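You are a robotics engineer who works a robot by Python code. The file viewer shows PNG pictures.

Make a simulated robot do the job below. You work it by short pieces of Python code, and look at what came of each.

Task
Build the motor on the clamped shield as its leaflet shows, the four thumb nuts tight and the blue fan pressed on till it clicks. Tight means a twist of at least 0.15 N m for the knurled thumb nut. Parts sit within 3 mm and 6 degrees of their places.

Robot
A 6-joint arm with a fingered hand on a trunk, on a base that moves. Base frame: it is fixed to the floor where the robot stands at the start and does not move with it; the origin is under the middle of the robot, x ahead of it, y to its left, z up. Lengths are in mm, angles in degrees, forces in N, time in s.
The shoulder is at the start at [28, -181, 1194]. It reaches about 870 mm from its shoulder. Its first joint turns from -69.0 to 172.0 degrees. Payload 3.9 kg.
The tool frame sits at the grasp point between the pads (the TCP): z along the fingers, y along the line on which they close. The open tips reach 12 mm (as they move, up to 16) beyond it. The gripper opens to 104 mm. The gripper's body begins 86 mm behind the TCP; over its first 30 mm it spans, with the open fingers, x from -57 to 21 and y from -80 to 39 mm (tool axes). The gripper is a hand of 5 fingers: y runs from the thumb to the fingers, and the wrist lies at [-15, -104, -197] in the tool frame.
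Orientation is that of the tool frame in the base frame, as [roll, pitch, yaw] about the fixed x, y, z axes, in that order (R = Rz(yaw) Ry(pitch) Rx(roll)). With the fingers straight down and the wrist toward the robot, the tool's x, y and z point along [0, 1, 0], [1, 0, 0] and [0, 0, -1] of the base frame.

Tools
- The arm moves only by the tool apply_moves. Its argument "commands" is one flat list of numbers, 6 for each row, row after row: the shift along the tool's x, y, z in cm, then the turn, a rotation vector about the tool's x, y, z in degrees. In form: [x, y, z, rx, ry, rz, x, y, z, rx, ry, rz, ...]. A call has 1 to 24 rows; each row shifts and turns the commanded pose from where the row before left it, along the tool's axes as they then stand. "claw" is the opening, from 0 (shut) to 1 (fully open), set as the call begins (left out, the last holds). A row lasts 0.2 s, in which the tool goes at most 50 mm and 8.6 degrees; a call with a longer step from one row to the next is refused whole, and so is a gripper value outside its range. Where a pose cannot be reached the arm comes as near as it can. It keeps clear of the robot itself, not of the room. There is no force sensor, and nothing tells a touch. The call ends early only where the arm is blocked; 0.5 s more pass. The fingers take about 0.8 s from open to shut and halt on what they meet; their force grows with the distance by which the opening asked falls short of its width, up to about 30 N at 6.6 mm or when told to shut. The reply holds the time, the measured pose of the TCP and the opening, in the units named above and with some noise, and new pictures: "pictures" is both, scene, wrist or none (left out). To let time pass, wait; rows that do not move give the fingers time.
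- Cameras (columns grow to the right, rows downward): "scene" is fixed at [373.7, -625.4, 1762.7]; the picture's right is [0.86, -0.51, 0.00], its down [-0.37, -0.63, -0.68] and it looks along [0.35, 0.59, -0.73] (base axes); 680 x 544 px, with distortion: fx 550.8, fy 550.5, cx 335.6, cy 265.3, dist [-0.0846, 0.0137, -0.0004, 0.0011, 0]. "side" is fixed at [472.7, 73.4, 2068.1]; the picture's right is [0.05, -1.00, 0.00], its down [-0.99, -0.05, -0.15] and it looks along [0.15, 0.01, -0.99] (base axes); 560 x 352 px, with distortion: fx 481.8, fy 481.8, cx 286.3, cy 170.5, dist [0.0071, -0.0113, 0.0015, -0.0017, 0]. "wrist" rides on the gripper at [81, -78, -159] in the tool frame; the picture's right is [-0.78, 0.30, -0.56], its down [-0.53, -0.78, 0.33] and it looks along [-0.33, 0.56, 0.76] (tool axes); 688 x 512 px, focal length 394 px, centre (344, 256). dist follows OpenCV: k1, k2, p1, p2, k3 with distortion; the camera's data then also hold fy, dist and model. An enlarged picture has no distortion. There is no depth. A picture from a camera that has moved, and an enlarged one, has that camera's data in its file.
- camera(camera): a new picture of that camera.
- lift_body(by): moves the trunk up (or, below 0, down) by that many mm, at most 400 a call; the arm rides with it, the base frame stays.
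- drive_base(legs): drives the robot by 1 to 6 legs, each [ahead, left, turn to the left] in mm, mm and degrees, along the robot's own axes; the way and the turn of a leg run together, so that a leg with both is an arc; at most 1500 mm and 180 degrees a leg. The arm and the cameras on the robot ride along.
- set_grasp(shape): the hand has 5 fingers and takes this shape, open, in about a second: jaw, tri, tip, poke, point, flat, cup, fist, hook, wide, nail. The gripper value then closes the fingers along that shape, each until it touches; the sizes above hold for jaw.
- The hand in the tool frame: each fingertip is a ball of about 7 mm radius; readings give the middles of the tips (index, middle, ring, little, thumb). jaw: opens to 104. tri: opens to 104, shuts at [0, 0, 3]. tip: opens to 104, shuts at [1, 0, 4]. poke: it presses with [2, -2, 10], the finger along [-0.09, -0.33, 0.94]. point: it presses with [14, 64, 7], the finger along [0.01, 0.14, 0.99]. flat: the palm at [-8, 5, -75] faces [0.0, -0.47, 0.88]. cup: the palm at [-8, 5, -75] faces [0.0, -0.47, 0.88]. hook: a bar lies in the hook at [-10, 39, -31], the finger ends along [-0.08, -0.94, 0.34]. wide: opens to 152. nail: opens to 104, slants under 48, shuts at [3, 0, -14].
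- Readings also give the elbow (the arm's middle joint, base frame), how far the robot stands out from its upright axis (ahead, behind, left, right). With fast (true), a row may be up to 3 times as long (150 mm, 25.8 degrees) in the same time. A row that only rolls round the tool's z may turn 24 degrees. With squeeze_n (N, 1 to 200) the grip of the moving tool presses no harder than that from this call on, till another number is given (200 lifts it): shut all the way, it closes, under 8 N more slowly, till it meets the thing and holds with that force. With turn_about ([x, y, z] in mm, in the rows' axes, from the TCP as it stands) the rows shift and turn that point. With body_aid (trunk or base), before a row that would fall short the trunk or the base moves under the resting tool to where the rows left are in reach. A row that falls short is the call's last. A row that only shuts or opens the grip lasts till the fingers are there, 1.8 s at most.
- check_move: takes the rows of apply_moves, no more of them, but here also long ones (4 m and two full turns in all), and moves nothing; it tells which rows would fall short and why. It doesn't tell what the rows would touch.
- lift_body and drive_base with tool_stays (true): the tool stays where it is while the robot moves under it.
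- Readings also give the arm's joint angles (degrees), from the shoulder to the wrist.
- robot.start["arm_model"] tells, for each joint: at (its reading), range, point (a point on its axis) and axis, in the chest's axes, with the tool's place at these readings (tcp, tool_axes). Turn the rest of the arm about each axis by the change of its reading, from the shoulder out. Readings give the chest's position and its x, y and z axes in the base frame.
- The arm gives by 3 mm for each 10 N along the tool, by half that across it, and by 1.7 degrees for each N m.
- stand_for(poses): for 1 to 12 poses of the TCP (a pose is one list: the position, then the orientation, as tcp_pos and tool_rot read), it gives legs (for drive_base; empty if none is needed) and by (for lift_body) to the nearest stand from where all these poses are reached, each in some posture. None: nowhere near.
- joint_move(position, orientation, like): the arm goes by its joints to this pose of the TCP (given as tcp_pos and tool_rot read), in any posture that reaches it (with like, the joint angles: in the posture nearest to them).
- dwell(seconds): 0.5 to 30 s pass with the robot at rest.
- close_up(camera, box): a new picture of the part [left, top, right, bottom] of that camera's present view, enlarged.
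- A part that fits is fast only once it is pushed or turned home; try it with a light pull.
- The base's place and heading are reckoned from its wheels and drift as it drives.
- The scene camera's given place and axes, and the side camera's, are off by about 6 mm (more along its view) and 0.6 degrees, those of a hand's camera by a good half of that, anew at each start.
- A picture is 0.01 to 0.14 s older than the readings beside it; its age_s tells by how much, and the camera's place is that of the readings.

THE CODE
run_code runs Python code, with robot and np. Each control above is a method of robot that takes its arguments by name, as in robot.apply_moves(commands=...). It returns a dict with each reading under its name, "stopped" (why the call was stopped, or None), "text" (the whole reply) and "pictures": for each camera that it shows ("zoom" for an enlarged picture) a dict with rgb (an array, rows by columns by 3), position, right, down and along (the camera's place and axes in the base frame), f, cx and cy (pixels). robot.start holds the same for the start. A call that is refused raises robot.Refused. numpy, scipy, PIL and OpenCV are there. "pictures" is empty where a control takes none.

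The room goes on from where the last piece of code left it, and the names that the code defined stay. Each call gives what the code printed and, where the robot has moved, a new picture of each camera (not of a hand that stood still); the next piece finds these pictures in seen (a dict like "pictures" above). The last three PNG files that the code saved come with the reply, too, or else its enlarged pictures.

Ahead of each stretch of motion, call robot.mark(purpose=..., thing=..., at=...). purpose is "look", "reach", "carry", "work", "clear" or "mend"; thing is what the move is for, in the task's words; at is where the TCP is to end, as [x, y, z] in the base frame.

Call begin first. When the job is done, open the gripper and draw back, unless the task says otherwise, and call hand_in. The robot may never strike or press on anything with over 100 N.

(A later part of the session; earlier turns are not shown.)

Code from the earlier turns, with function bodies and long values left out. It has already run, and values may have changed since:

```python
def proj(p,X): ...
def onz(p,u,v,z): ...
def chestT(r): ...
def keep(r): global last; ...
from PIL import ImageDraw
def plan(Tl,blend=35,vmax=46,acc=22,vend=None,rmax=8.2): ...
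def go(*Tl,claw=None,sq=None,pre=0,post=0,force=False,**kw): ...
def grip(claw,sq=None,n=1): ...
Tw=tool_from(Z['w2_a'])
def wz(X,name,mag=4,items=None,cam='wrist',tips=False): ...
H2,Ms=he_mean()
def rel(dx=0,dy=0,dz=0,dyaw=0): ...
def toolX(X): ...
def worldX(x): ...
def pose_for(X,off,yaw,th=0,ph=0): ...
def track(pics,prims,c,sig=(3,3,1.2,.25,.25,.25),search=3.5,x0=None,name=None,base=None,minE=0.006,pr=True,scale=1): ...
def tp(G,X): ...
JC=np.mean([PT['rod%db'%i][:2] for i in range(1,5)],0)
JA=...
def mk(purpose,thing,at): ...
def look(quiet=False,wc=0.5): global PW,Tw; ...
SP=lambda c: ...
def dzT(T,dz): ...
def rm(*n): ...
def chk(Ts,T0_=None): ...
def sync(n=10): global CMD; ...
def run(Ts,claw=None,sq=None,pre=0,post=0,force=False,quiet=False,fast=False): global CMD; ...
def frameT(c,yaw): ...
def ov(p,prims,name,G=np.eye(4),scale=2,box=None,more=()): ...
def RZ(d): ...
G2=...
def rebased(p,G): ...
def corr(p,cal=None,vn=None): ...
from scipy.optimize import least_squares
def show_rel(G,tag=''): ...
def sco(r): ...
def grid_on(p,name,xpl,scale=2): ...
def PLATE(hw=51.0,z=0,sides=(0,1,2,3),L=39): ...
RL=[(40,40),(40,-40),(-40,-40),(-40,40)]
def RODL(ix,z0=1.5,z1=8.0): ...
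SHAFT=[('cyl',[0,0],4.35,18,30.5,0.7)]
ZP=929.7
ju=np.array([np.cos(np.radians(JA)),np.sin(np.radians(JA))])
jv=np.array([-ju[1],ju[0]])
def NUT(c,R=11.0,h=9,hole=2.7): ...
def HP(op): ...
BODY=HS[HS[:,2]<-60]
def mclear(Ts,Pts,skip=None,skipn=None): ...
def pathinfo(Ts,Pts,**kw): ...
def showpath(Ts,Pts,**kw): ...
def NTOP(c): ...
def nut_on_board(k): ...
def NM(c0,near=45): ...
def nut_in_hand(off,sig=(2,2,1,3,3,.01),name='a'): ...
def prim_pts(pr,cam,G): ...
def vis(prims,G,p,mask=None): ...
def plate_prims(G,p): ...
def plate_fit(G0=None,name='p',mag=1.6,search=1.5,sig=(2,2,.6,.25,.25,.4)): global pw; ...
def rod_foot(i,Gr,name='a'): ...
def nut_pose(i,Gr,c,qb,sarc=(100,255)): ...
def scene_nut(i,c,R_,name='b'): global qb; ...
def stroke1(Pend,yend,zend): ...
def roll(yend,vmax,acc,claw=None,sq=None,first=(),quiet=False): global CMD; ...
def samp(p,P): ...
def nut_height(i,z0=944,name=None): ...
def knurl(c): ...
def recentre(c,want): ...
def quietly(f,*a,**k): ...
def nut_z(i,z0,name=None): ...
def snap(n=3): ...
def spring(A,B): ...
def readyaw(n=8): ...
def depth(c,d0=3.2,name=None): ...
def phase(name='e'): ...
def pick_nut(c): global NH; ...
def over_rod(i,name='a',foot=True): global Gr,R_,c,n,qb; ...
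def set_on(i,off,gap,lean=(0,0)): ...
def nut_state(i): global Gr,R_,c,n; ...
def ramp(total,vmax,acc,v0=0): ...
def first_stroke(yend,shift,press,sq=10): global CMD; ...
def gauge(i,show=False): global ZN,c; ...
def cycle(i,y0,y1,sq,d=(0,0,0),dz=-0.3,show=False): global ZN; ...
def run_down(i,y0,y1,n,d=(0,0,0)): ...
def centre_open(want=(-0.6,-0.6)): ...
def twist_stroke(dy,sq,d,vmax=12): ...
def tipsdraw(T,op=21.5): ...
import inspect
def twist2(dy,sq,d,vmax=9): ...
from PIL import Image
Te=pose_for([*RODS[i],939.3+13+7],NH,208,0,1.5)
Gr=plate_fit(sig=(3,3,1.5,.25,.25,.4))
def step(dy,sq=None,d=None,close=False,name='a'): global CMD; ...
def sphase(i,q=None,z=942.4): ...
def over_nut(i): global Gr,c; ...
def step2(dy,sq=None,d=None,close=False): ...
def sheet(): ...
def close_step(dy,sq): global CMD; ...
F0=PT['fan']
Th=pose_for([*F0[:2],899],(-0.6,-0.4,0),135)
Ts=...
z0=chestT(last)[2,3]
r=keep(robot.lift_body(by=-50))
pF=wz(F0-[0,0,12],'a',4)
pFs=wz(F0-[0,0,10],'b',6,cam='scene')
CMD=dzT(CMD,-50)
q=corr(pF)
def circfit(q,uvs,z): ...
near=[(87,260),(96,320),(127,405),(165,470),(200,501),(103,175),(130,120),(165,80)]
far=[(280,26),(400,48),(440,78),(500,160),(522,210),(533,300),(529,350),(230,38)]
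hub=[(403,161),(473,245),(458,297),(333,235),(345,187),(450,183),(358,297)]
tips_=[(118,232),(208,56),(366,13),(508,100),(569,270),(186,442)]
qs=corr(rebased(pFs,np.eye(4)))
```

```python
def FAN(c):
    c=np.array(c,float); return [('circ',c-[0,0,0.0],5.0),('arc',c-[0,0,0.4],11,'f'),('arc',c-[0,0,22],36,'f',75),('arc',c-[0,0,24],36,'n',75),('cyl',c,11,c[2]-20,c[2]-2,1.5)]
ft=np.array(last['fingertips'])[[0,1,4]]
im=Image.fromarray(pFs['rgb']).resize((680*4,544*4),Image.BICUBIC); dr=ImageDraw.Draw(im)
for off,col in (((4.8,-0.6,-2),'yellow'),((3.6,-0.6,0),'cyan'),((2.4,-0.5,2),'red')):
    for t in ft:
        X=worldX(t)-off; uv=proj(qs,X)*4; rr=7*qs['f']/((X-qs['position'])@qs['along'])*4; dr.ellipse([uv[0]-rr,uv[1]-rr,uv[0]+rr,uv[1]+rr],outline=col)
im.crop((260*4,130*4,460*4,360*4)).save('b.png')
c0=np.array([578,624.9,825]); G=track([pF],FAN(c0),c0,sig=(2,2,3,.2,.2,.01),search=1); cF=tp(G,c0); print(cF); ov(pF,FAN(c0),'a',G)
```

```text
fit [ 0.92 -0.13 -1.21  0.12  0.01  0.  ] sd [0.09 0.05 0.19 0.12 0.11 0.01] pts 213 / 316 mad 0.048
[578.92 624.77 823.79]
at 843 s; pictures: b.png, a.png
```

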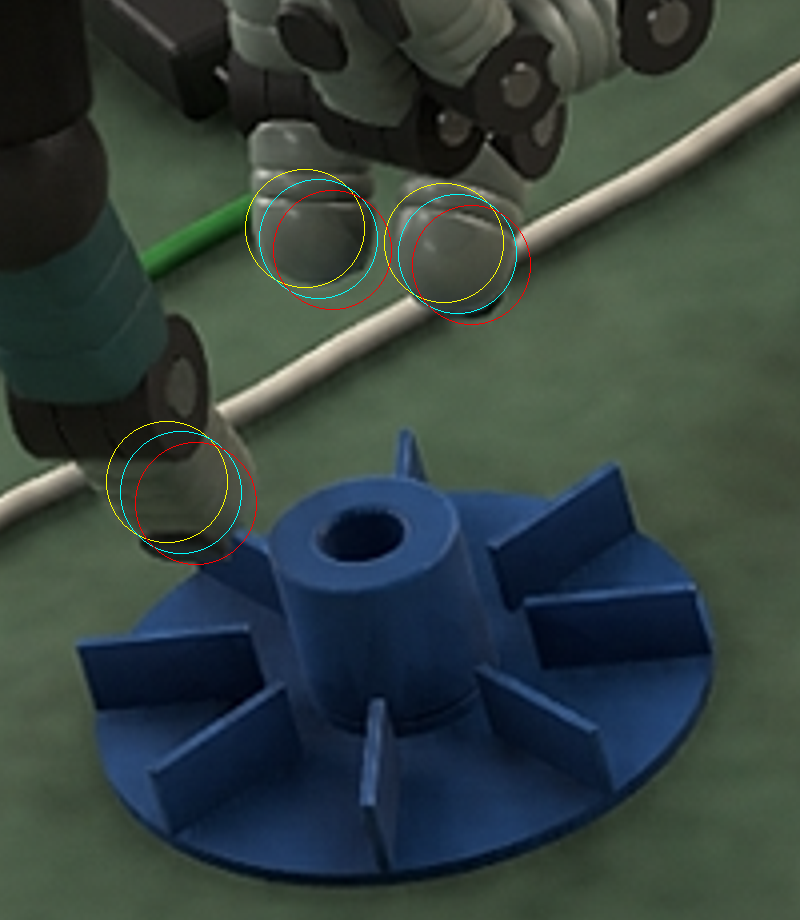

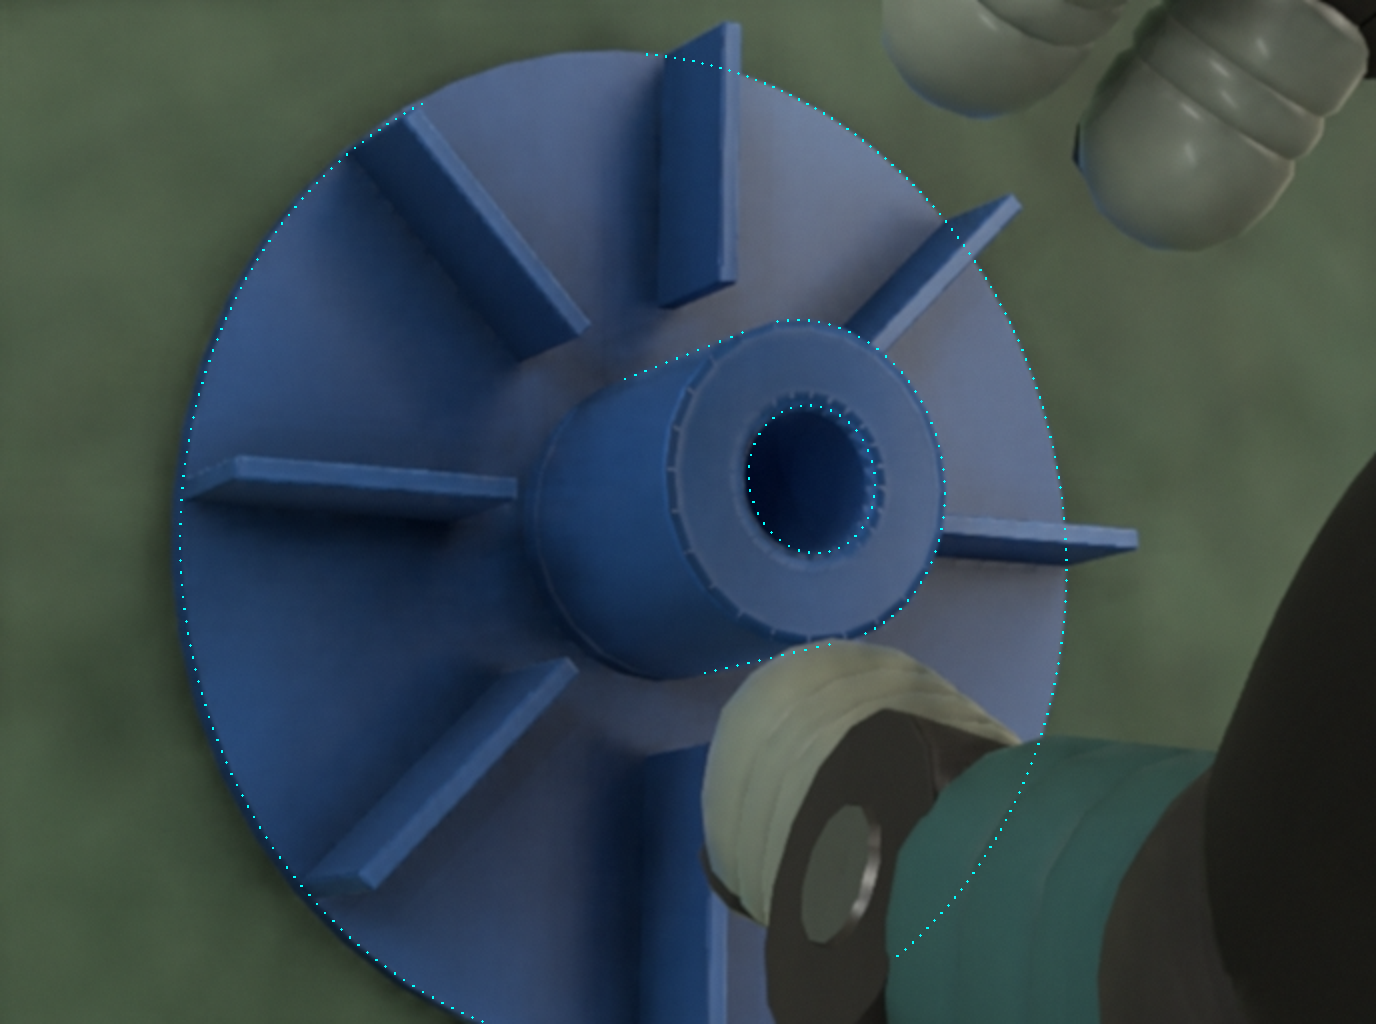

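```python
cF=np.array([578.3,624.85,824.7]); d=cF-worldX([-0.8,-0.5,-0.8]); print(d)
go(rel(*d),vmax=14,acc=8,vend=6); r=grip(0,10)
def fan_in_hand(off,sig=(2,2,.4,3,3,.01),name='a',search=2):
    c0=worldX(off); p=wz(c0-[0,0,12],name,3.4); M=FAN(c0)
    M=M+[('arc',c0-[0,0,21.8],11.1,'n',60)]
    G=track([p],M,c0,sig=sig,search=search); c=tp(G,c0); ov(p,M,name,G); n=G[:3,2]
    print('   hub top: tool',toolX(c).round(2),'world',c.round(2),'lean',np.degrees(n[:2]).round(2),'mouth',(c-24*n).round(2)); return c,n
look(True,wc=0); c,n=fan_in_hand([-0.8,-0.5,-0.8])
```

```text
[  2.18  -1.22 -29.13]
t 844.4 n 4 pos [577.7, 627.2, 823.8] rot [180.0, -0.3, 134.7] w 35.0 dev [-0.8  1.2  1.2] m 11 sv 63
t 845.5 n 1 pos [579.6, 627.1, 824.7] rot [179.5, -0.3, 134.6] w 18.7 dev [1.1 1.1 2.1] m 11 sv 63
   tips [[10.0, 15.3, 3.5], [-9.3, 10.8, 3.8], [0.2, -22.9, 3.3]]
   fit [-2.42 -2.78 -0.31  1.7  -0.93  0.  ] sd [0.15 0.09 0.25 0.27 0.24 0.01] pts 91 / 342 mad 0.135
   hub top: tool [-1.09 -4.17 -0.52] world [577.02 623.54 824.54] lean [-0.93 -1.7 ] mouth [577.41 624.25 800.55]
at 846 s; pictures: scene, wrist, side, a.png
```

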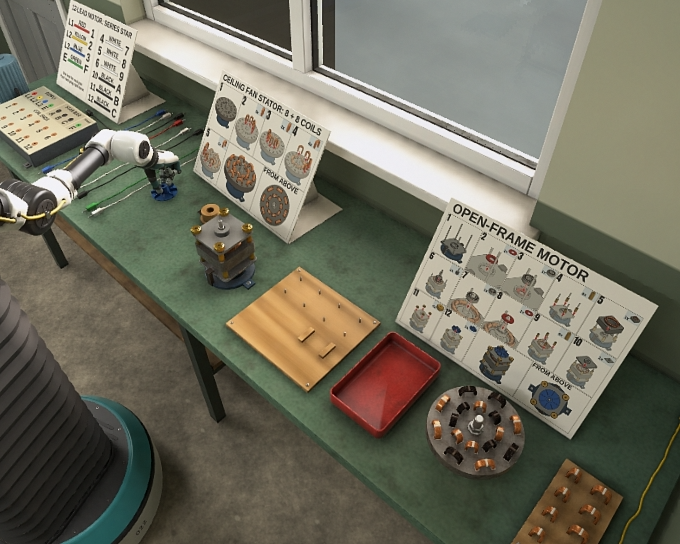

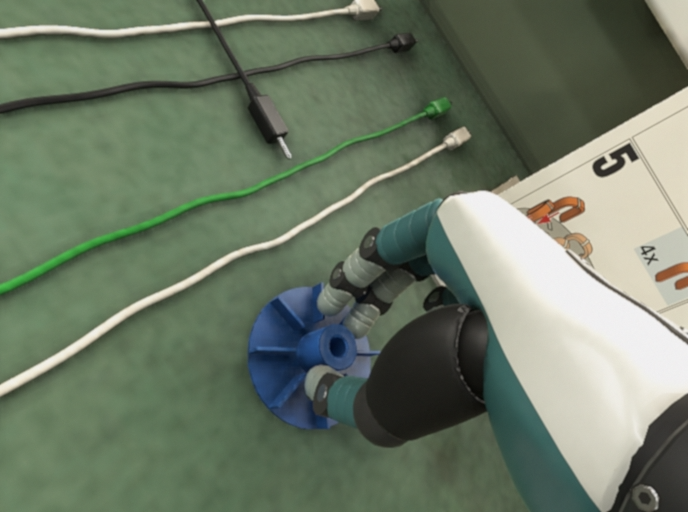

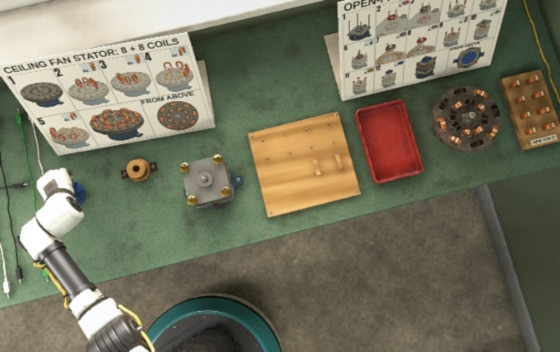

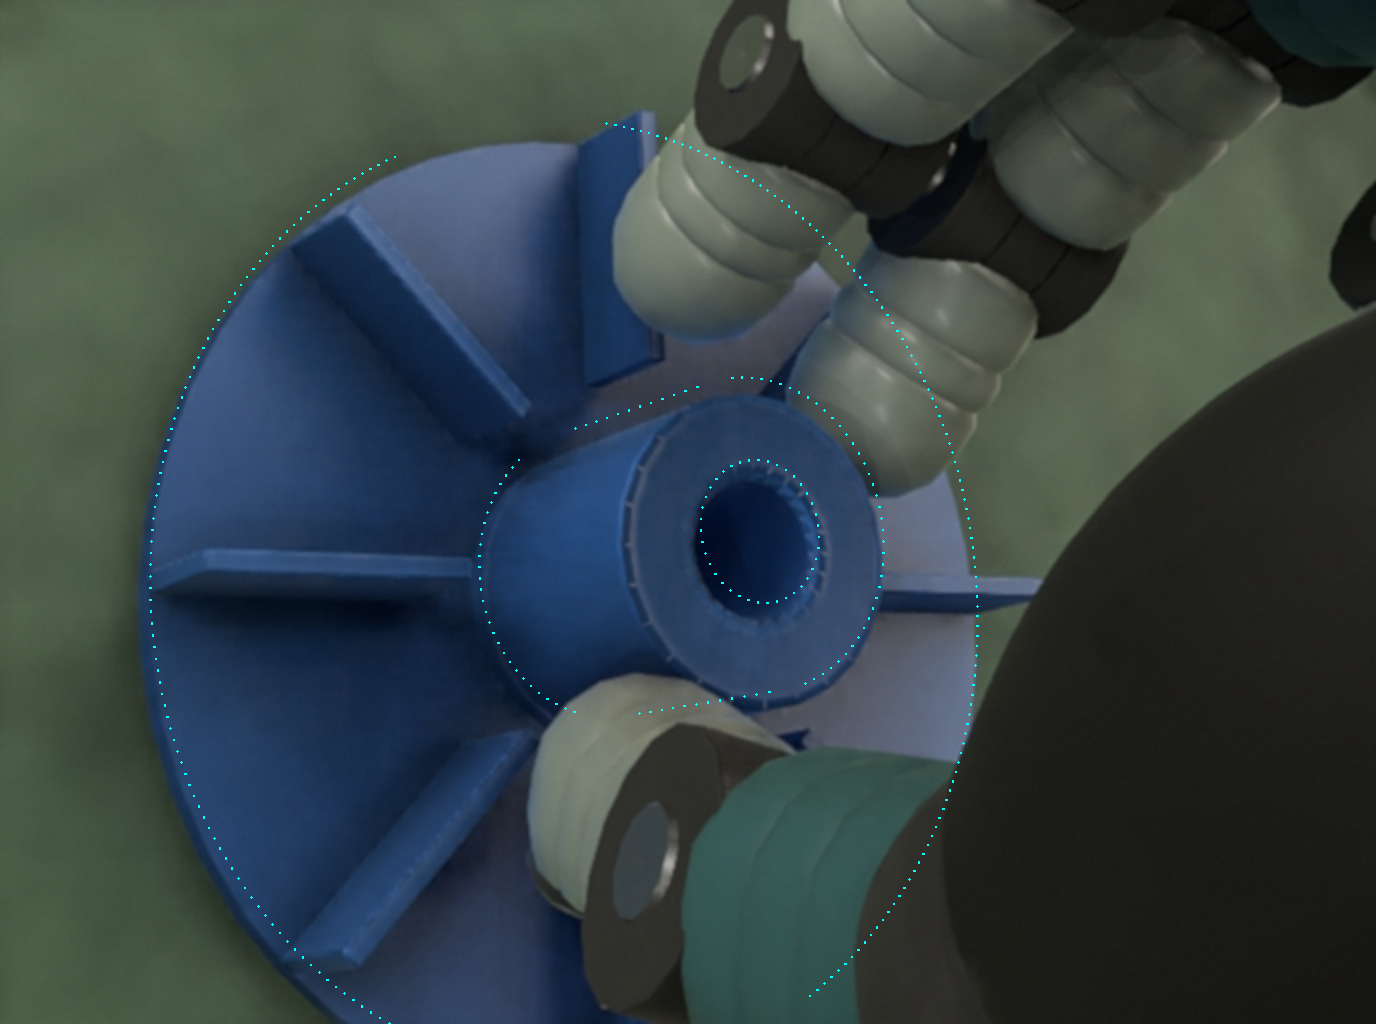

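```python
look(True,wc=0); c,n=fan_in_hand([-0.8,-5.5,-1.5],sig=(2,2,1.5,2,2,.01),search=2)
pb=wz(F0-[0,0,5],'b',6,cam='scene'); Image.fromarray(pb['rgb']).crop((250,160,470,370)).resize((880,840),Image.BICUBIC).save('b.png')
```

```text
fit [-0.54 -0.24  0.32  0.24 -0.06 -0.  ] sd [0.09 0.06 0.18 0.2  0.16 0.01] pts 206 / 346 mad 0.055
   hub top: tool [-0.59 -6.05 -1.82] world [575.34 622.56 825.83] lean [-0.06 -0.24] mouth [575.36 622.66 801.83]
at 846 s; pictures: a.png, b.png
```

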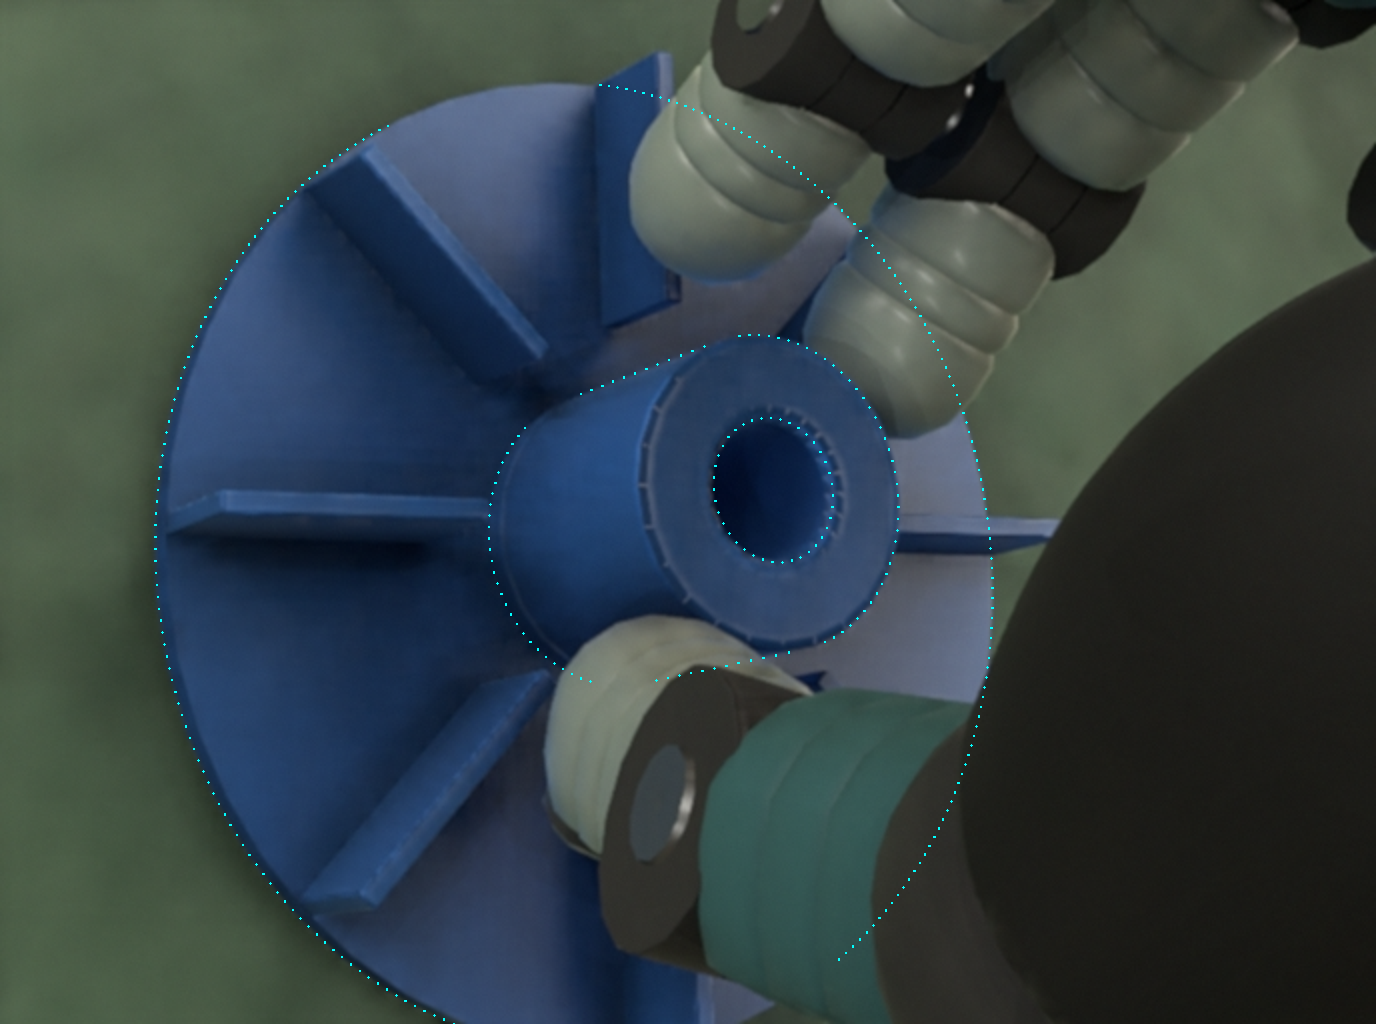

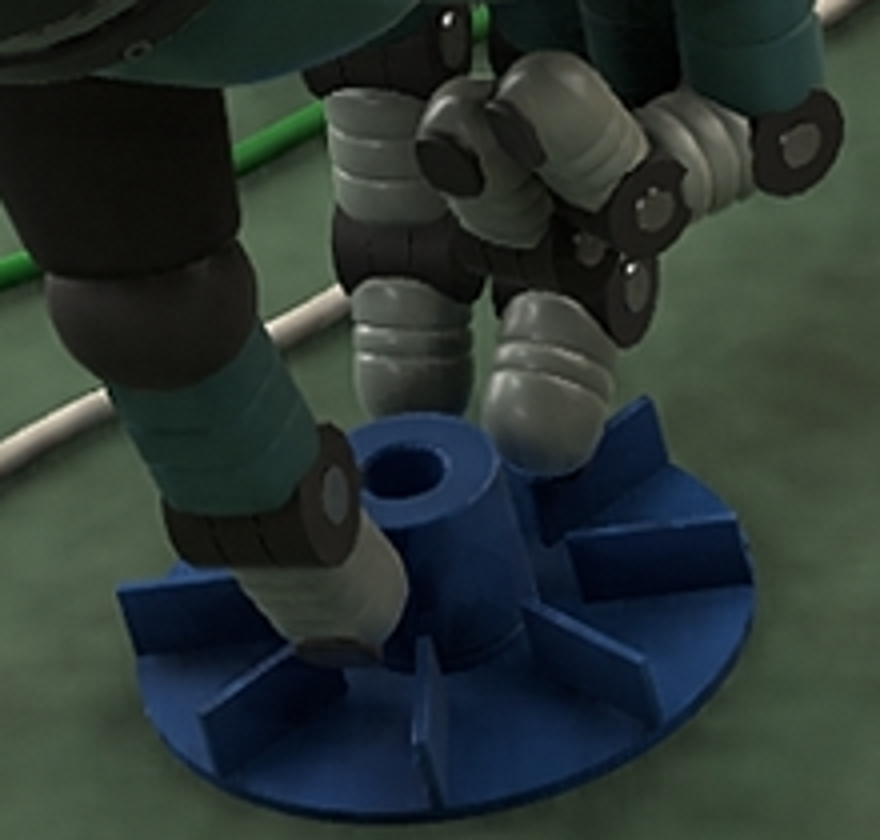

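```python
mk('mend','blue fan',c)
d=c-worldX([-0.8,-0.5,0.6]); d[2]+=0.9; d[:2]+=[1.0,0.0]; print(d)
r=run([rel(0,0,d[2]*.7),rel(*d)],claw=0.31)
look(True,wc=0); c,n=fan_in_hand([-0.8,-0.5,0.6],sig=(2,2,1.5,1,1,.01),search=3)
```

```text
[-3.1  -3.77  3.28]
t 847.1 n 2 pos [575.4, 623.2, 827.3] rot [179.8, -0.3, 134.8] w 33.4 dev [0.  1.  1.4] m 11 sv 64
   fit [ 3.42  3.01  0.81  0.14  1.35 -0.  ] sd [0.15 0.11 0.31 0.24 0.25 0.01] pts 89 / 366 mad 0.163
   hub top: tool [-1.06  4.05 -0.2 ] world [578.68 625.41 826.86] lean [ 1.35 -0.14] mouth [578.11 625.47 802.86]
at 847 s; pictures: scene, wrist, side, a.png
```

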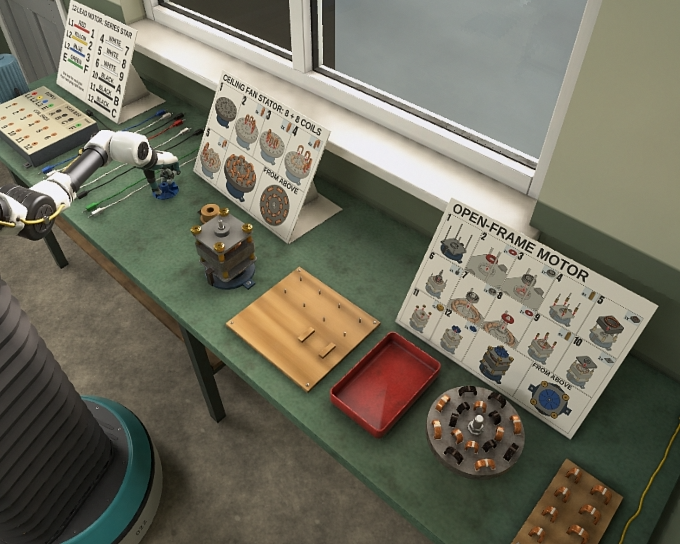

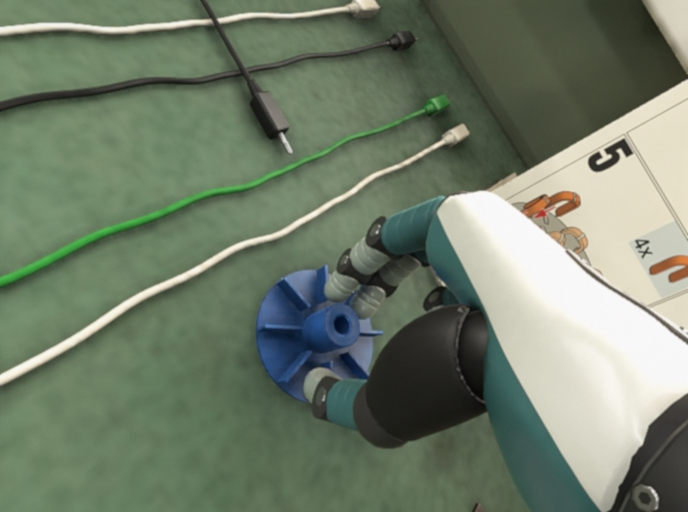

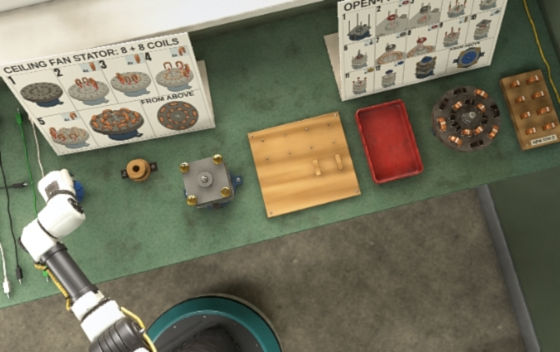

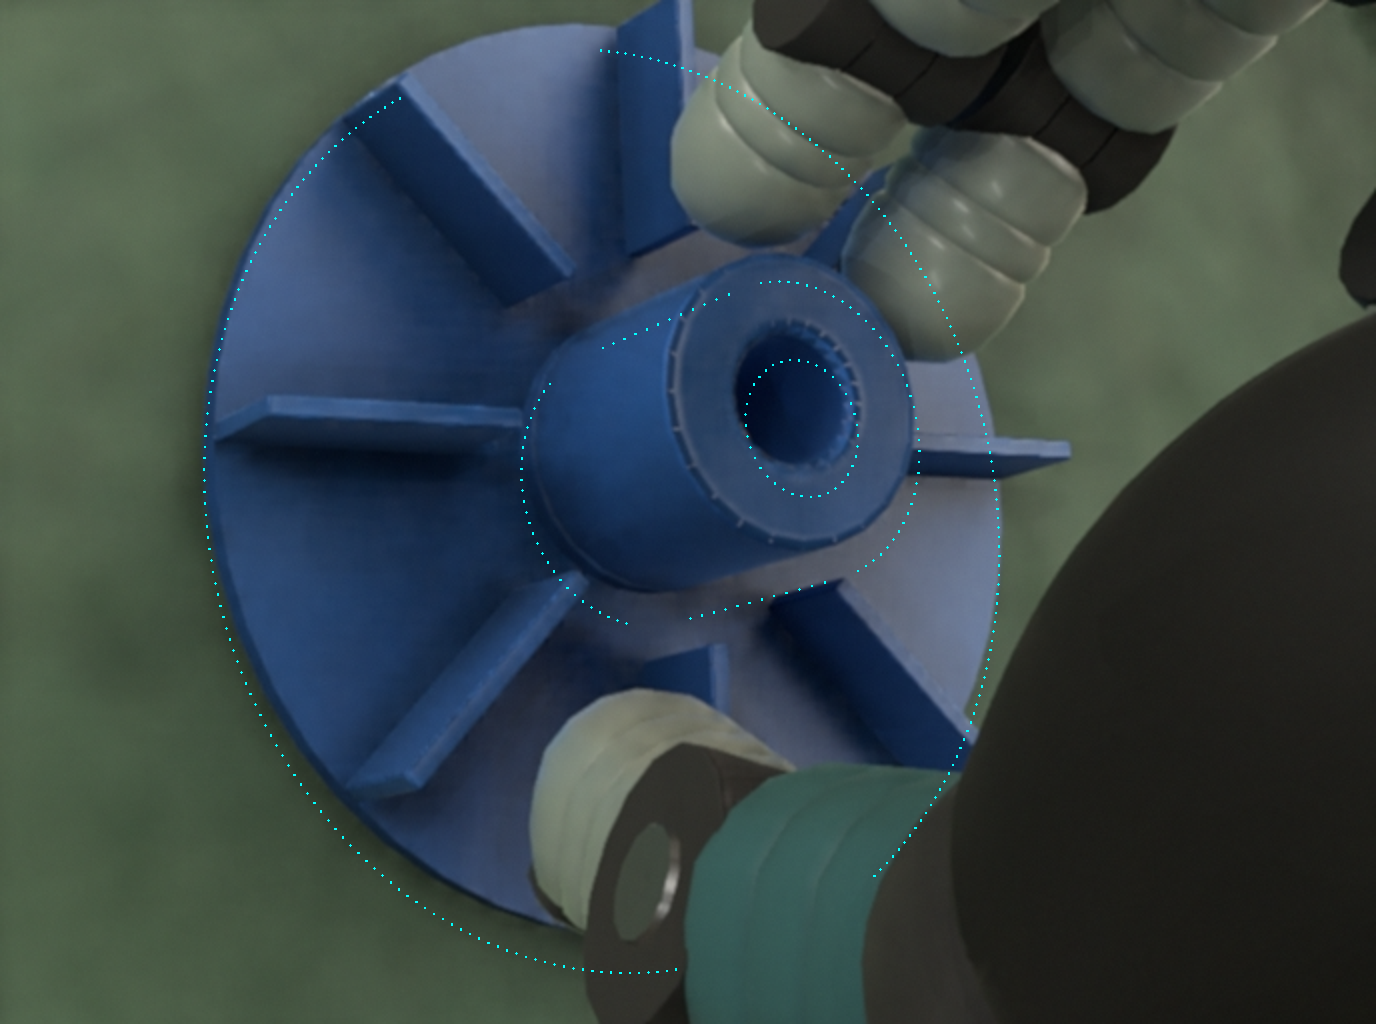

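```python
look(True,wc=0); c,n=fan_in_hand([0.5,6,0.8],sig=(2,2,1.5,1,1,.01),search=3); print(last['fingertips'])
```

```text
fit [ 1.9  -0.23 -1.27  0.07  0.09 -0.  ] sd [0.1  0.06 0.2  0.19 0.18 0.01] pts 194 / 358 mad 0.08
   hub top: tool [-1.01  7.18  2.06] world [580.87 627.66 824.6 ] lean [ 0.09 -0.07] mouth [580.83 627.69 800.6 ]
[[9.4, 24.1, 3.7], [-9.2, 23.2, 3.9], [-24.1, -7.0, -55.1], [-36.3, -8.2, -61.7], [0.3, -24.8, 3.0]]
at 847 s; pictures: a.png
```

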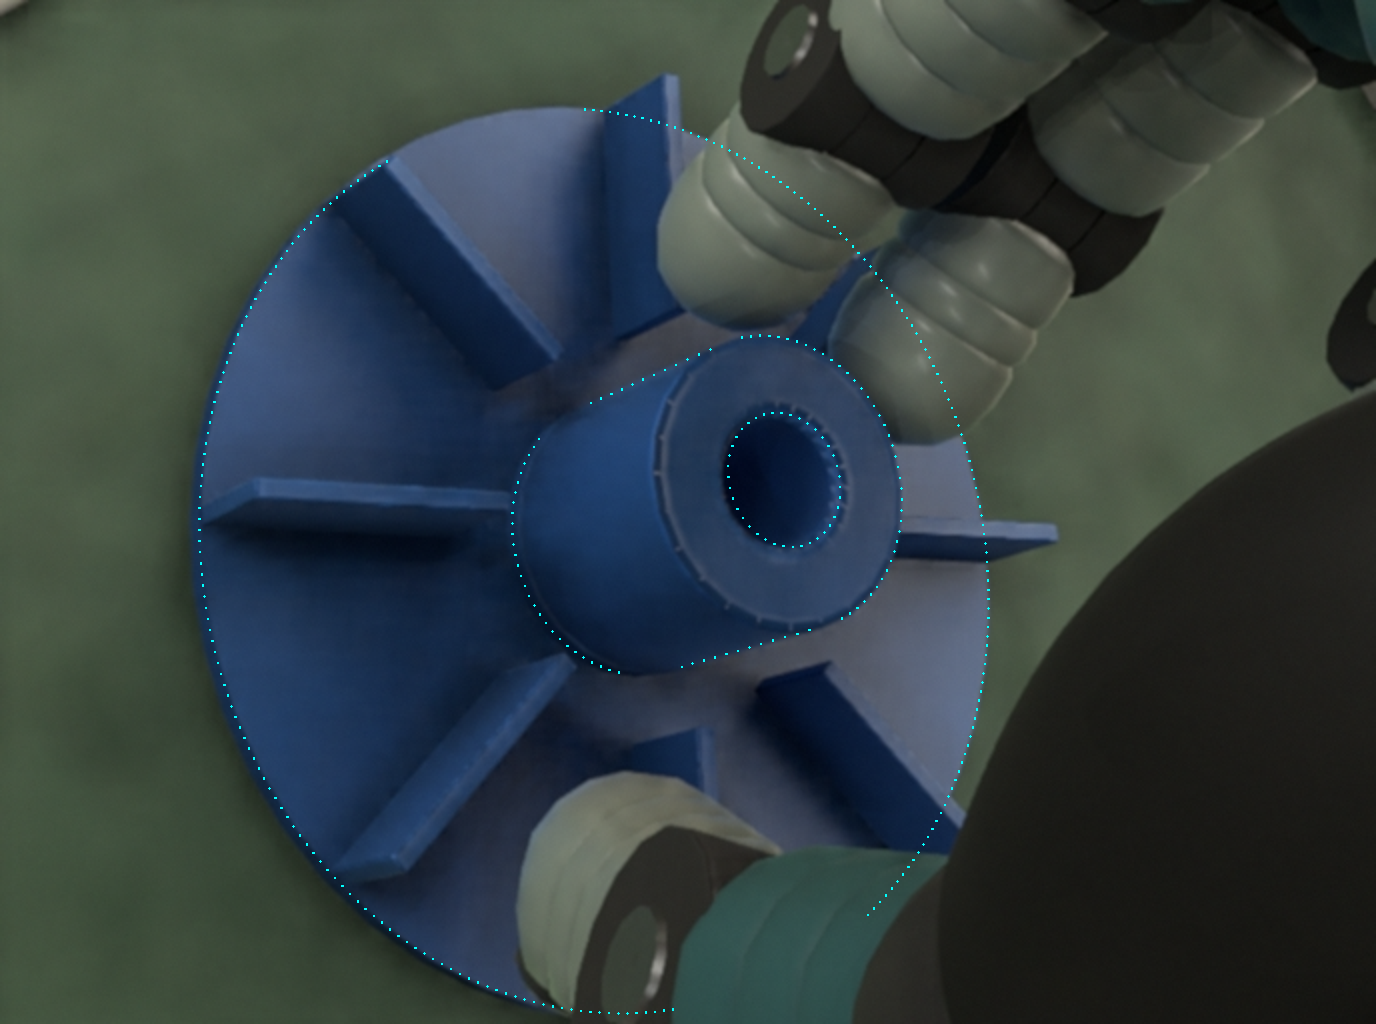

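```python
d=c-worldX([-0.9,-0.5,0.4]); print(d)
r=run([rel(*(d*[.6,.6,.3])),rel(*d)]); look(True,wc=0); c,n=quietly(fan_in_hand,[-0.9,-0.5,0.4],sig=(2,2,1.5,1,1,.01),search=2.5); t=toolX(c)
if abs(t[0]+0.9)<2.2 and abs(t[1]+0.5)<2.2 and -0.7<t[2]<1.6:
    r=grip(0,10); look(True,wc=0); c,n=fan_in_hand([-0.9,-0.5,t[2]],sig=(2,2,1,2,2,.01),search=2.5)
```

```text
[ 5.54  5.33 -1.64]
t 848.0 n 2 pos [580.7, 627.6, 825.3] rot [179.9, -0.3, 134.8] w 33.4 dev [-0.2  0.1  1. ] m 11 sv 61
   hub top: tool [-0.73 -0.16  0.12] world [581.1  627.28 824.51] lean [0.14 0.21] mouth [581.04 627.19 800.51]
t 849.4 n 1 pos [581.0, 627.7, 825.7] rot [179.8, -0.3, 134.8] w 14.8 dev [0.1 0.2 1.4] m 11 sv 61
   tips [[9.1, 15.6, 3.7], [-8.8, 13.7, 3.9], [-0.1, -15.6, 3.4]]
   fit [ 1.04  2.1  -0.11  0.18  0.21  0.  ] sd [0.1  0.06 0.2  0.19 0.18 0.01] pts 182 / 366 mad 0.095
   hub top: tool [-0.14  1.71  0.24] world [582.32 629.1  824.74] lean [ 0.21 -0.18] mouth [582.24 629.18 800.74]
at 849 s; pictures: scene, wrist, side, a.png
```

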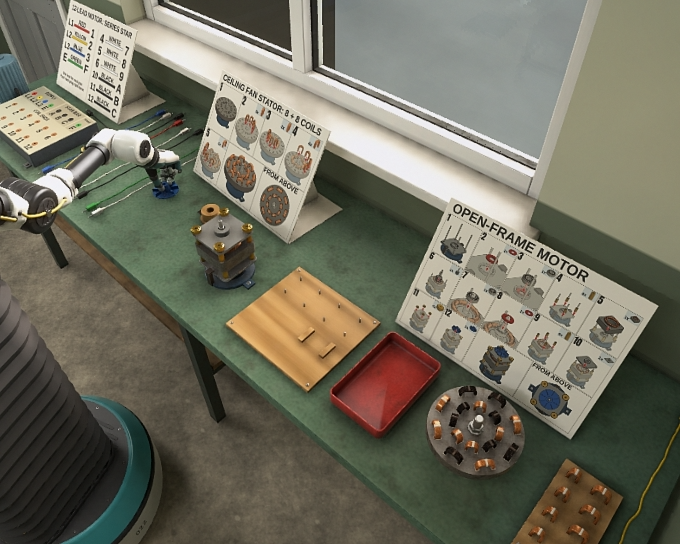

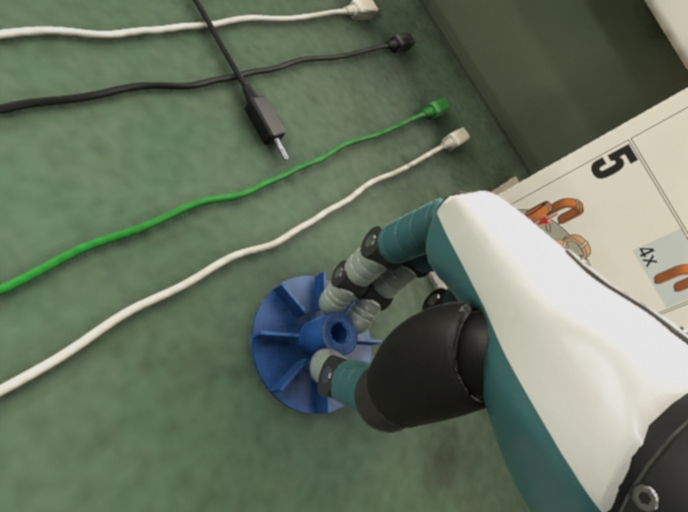

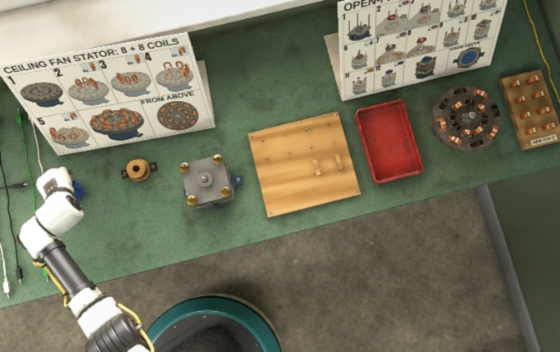

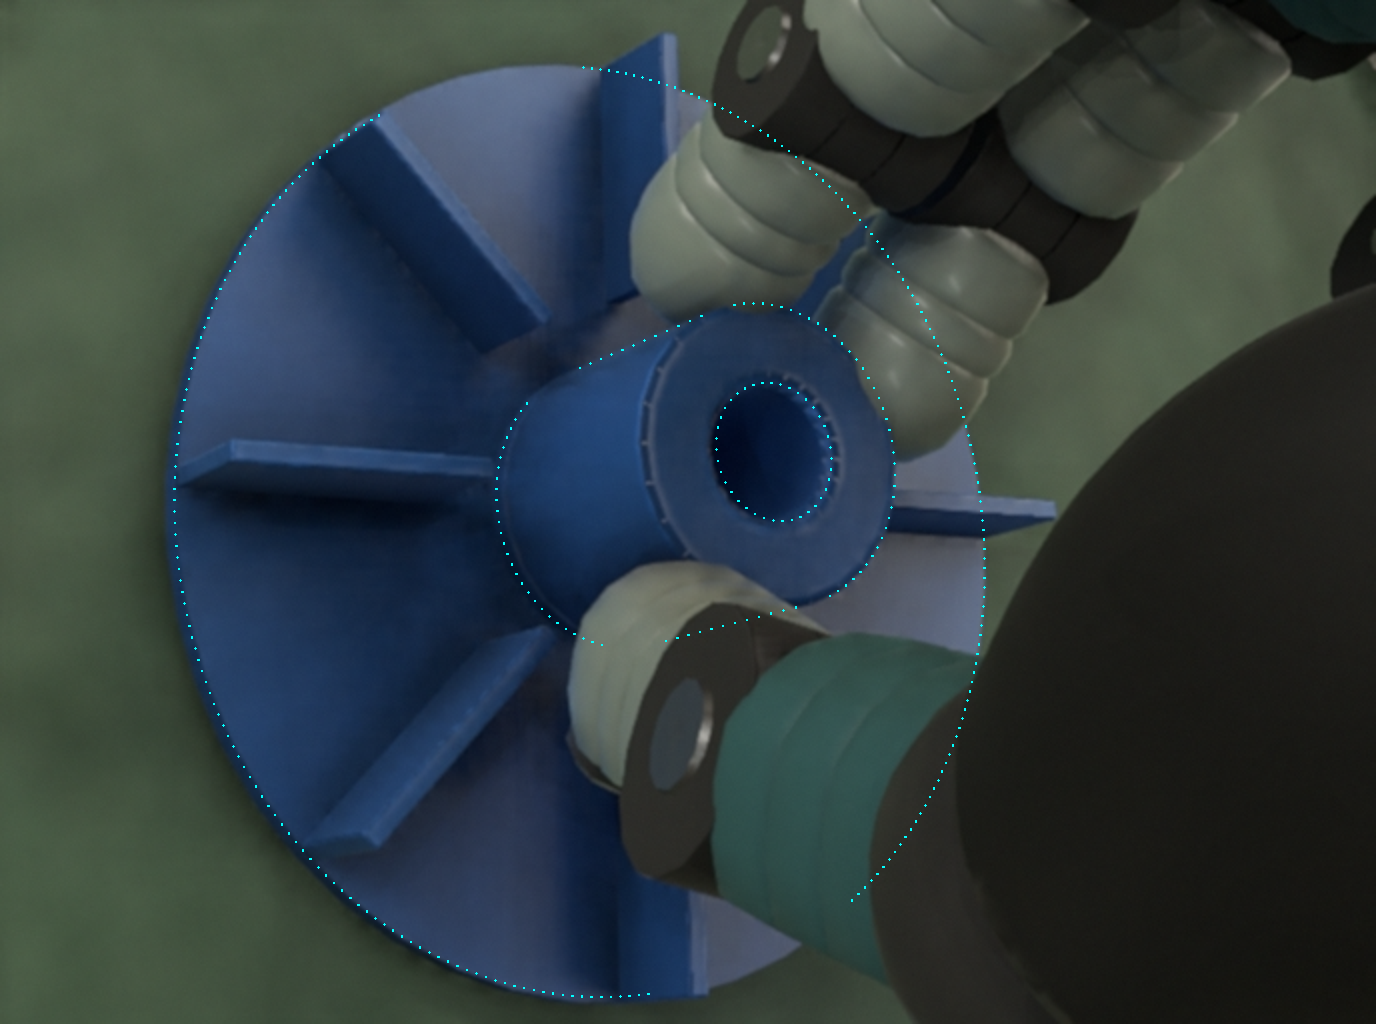

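```python
FH=toolX(c); print(FH)
# the shaft against the plate, by the fixed cameras, while the hand is away
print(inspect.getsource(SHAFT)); 
pb=rebased(wz([*JC,950],'x',6,cam='scene'),np.eye(4)); rm('x'); S0=np.array([*JC,963.6])
Ms=[('cyl',S0,4.35,948,961,0.5)]; G=track([pb],Ms,S0,sig=(2,2,.01,.01,.01,.01),search=1); print('shaft',tp(G,S0)-S0); uv=proj(corr(pb),S0-[0,0,12])
Mb=[('circ',np.array([*JC,941.2]),18)]; G2=track([pb],Mb,S0,sig=(2,2,.01,.01,.01,.01),search=1); print('boss',tp(G2,S0)-S0)
ov(pb,Ms+[('circ',S0,3.0)],'b',G,scale=6,box=(uv[0]-80,uv[1]-60,uv[0]+80,uv[1]+60),more=[(Mb,G2,'red')])
Te=pose_for([*(JC+[1.2,0.0]),963.6+8+24],FH,135)
Ts=plan([CMD,rel(0,0,35),pose_for([600,440,985],FH,135),pose_for([611,300,1008],FH,135),dzT(Te,6),Te],blend=[25,70,35,5],vmax=42,acc=14,vend=7)
DISC=np.array([[FH[0]+36*np.cos(a),FH[1]+36*np.sin(a),23,1.5] for a in np.radians(np.arange(0,360,15))]+[[FH[0]+r_*np.cos(a),FH[1]+r_*np.sin(a),23,1.5] for r_ in (8,18,28) for a in np.radians(np.arange(0,360,20))])
showpath(Ts,np.r_[HP(14),DISC]); print(chk(Ts)['text'].split('\n')[0])
```

```text
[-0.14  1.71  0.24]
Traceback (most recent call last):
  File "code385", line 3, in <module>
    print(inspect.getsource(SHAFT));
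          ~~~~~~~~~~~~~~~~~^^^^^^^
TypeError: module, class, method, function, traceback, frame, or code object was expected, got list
at 849 s; pictures: none, as the robot has not moved
```

```python
print(SHAFT)
pb=rebased(wz([*JC,950],'x',6,cam='scene'),np.eye(4)); rm('x'); S0=np.array([*JC,963.6])
Ms=[('cyl',S0,4.35,948,961,0.5)]; G=track([pb],Ms,S0,sig=(2,2,.01,.01,.01,.01),search=1); print('shaft',tp(G,S0)-S0); uv=proj(corr(pb),S0-[0,0,12])
Mb=[('circ',np.array([*JC,941.2]),18)]; G2=track([pb],Mb,S0,sig=(2,2,.01,.01,.01,.01),search=1); print('boss',tp(G2,S0)-S0)
ov(pb,Ms+[('circ',S0,3.0)],'b',G,scale=6,box=(uv[0]-80,uv[1]-60,uv[0]+80,uv[1]+60),more=[(Mb,G2,'red')])
Te=pose_for([*(JC+[1.2,0.0]),963.6+8+24],FH,135)
Ts=plan([CMD,rel(0,0,35),pose_for([600,440,985],FH,135),pose_for([611,300,1008],FH,135),dzT(Te,6),Te],blend=[25,70,35,5],vmax=42,acc=14,vend=7)
DISC=np.array([[FH[0]+36*np.cos(a),FH[1]+36*np.sin(a),23,1.5] for a in np.radians(np.arange(0,360,15))]+[[FH[0]+r_*np.cos(a),FH[1]+r_*np.sin(a),23,1.5] for r_ in (8,18,28) for a in np.radians(np.arange(0,360,20))])
showpath(Ts,np.r_[HP(14),DISC]); print(chk(Ts)['text'].split('\n')[0])
```

```text
[('cyl', [0, 0], 4.35, 18, 30.5, 0.7)]
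   fit [-0.32  0.25 -0.    0.    0.   -0.  ] sd [0.54 1.92 0.01 0.01 0.01 0.01] pts 33 / 52 mad 0.151
shaft [-0.32  0.25 -0.  ]
   fit [ 0.36  0.16 -0.   -0.   -0.   -0.  ] sd [0.1  0.13 0.01 0.01 0.01 0.01] pts 121 / 141 mad 0.071
boss [ 0.36  0.16 -0.  ]
{'n': 15, 'm': 11.0, 'sv': 49.0, 'q2': -12.0, 'step': 11.0, 'c': [207.0, 210.0, 196.0, 177.0, 160.0, 146.0, 111.0, 76.0, 45.0, 34.0, 23.0, 18.0, 15.0, 13.0, 8.0]}
    [(80, 367, 834, 135), (79, 362, 856, 135), (74, 335, 881, 135), (67, 301, 904, 135), (60, 268, 927, 135), (53, 234, 949, 135), (45, 199, 970, 135), (37, 161, 985, 135), (29, 122, 995, 135), (20, 84, 1002, 135), (13, 53, 1006, 135), (7, 28, 1006, 135), (3, 11, 1003, 135), (0, 0, 1000, 135), (0, -1, 996, 135)]
every row is in reach
at 849 s; pictures: scene, wrist, side, b.png
```

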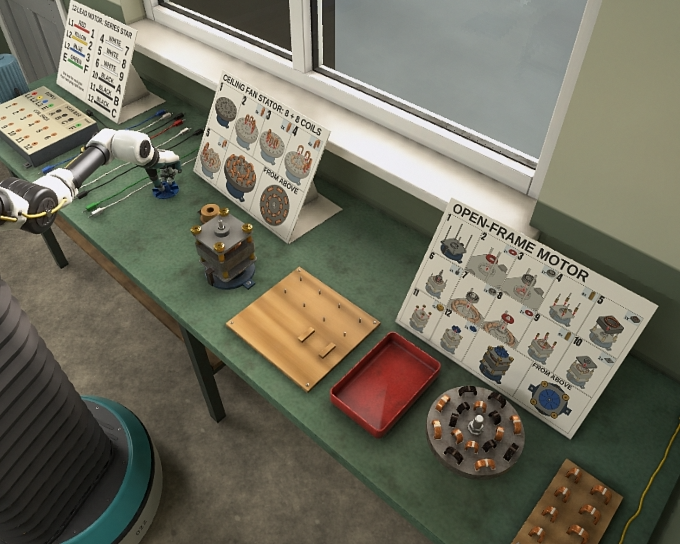

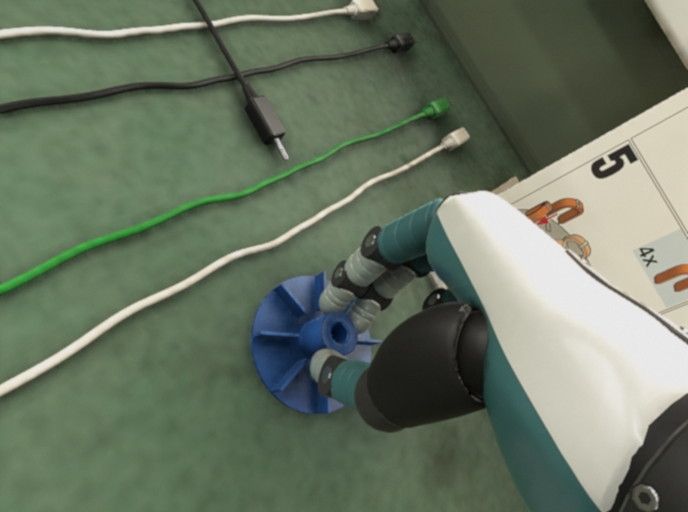

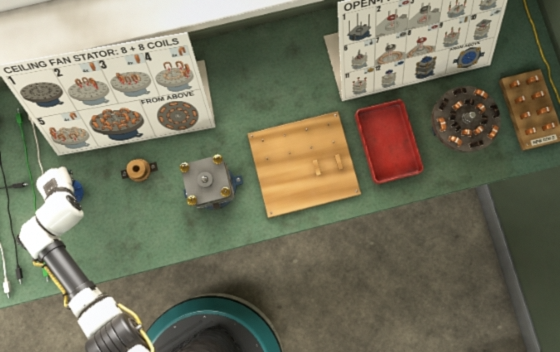

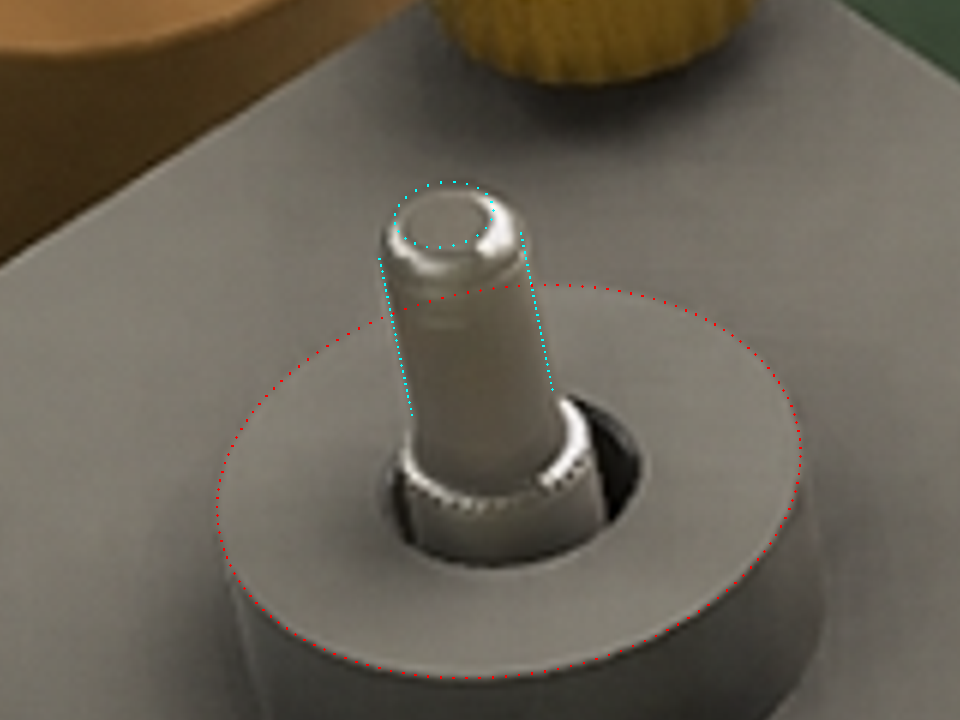

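```python
mk('carry','blue fan',[*JC,969])
r=run(Ts)
def over_shaft(off=None,search=2):
    global c,n,Gr,SP
    look(True,wc=0); c,n=fan_in_hand(FH if off is None else off,sig=(2,2,.5,3,3,.01),search=search)
    G0=frameT([*JC,ZP],JA+0.4); p=wz(np.array([*JC,945])+[-12,0,0],'p',1.7); q=corr(p); o=q['position']
    M=vis(plate_prims(G0,p),G0,p)
    for k in range(4):
        x,y=RL[k]; x-=0.45*ju[0]; y-=0.45*jv[0]
        M=M+vis([('circ',[x,y,942.45-ZP],2.85),('arc',[x,y,942.45-ZP],10.4,'f',70),('arc',[x,y,942.45-ZP-8.6],10.9,'n',60)],G0,p)
    out=[]
    for pr in M:
        P,Tn=prim_pts(pr,o,G0); keep_=np.ones(len(P),bool)
        for zz in (c[2]-23,c[2]-12):
            Y=o+(P-o)*((zz-o[2])/(P[:,2]-o[2]))[:,None]; keep_&=np.linalg.norm(Y[:,:2]-c[:2],axis=1)>38.5
        Gi=np.linalg.inv(G0)
        if keep_.any(): out.append(('pts',P[keep_]@Gi[:3,:3].T+Gi[:3,3],Tn[keep_]@Gi[:3,:3].T))
    G=track([p],out,worldX([0,0,20]),base=G0,sig=(2,2,1.5,.25,.25,.4),search=3); Gr=G@RZ(-0.4); show_rel(Gr,'   plate'); ov(p,out,'p',G)
    SP=tp(Gr,[0,0,963.6-ZP])+[-0.45,0,0]; print('   mouth - shaft tip',(c-24*n-SP).round(2),' top',(c-SP).round(2))
    pb=rebased(wz([*JC,965],'x',6,cam='scene'),np.eye(4)); rm('x'); c0=c-SP+[JC[0]-0.15,JC[1],963.6]; uv=proj(corr(pb),c0-[0,0,20]); Ms=FAN(c0)[1:4]
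    Gs=track([pb],Ms,c0,sig=(2,2,.3,1,1,.01),search=1); print('   by the scene camera',(tp(Gs,c0-[0,0,24])-[JC[0]-0.15,JC[1],963.6]).round(2)); ov(pb,Ms,'b',Gs,scale=3,box=(uv[0]-190,uv[1]-150,uv[0]+190,uv[1]+170))
over_shaft()
```

```text
t 852.8 n 15 pos [608.8, 250.9, 993.7] rot [179.8, -0.3, 134.8] w 15.0 dev [-2.7 -1.1 -2.1] m 11 sv 50
   fit [-0.63 -0.5   0.41  1.12  0.18  0.  ] sd [0.09 0.06 0.2  0.21 0.18 0.01] pts 194 / 349 mad 0.063
   hub top: tool [-0.05  0.91 -0.17] world [609.44 251.74 994.59] lean [ 0.18 -1.12] mouth [609.36 252.21 970.59]
   fit [ 1.18  0.6   0.58  0.14 -0.01 -0.42] sd [0.15 0.16 0.25 0.18 0.19 0.09] pts 204 / 412 mad 0.174
   plate centre [  1.21   0.69 930.29] lean [-0.01 -0.14] yaw -0.42 holes [[1.6, 0.5], [1.0, 0.3], [0.8, 0.9], [1.4, 1.1]]
   mouth - shaft tip [-2.96 -1.53  6.4 ]  top [-2.89 -2.   30.4 ]
   fit [-0.25  2.19  0.05  1.03  0.53 -0.  ] sd [0.15 0.34 0.29 0.21 0.27 0.01] pts 161 / 274 mad 0.087
   by the scene camera [-3.36  0.62  6.45]
at 853 s; pictures: scene, wrist, side, a.png, p.png, b.png
```

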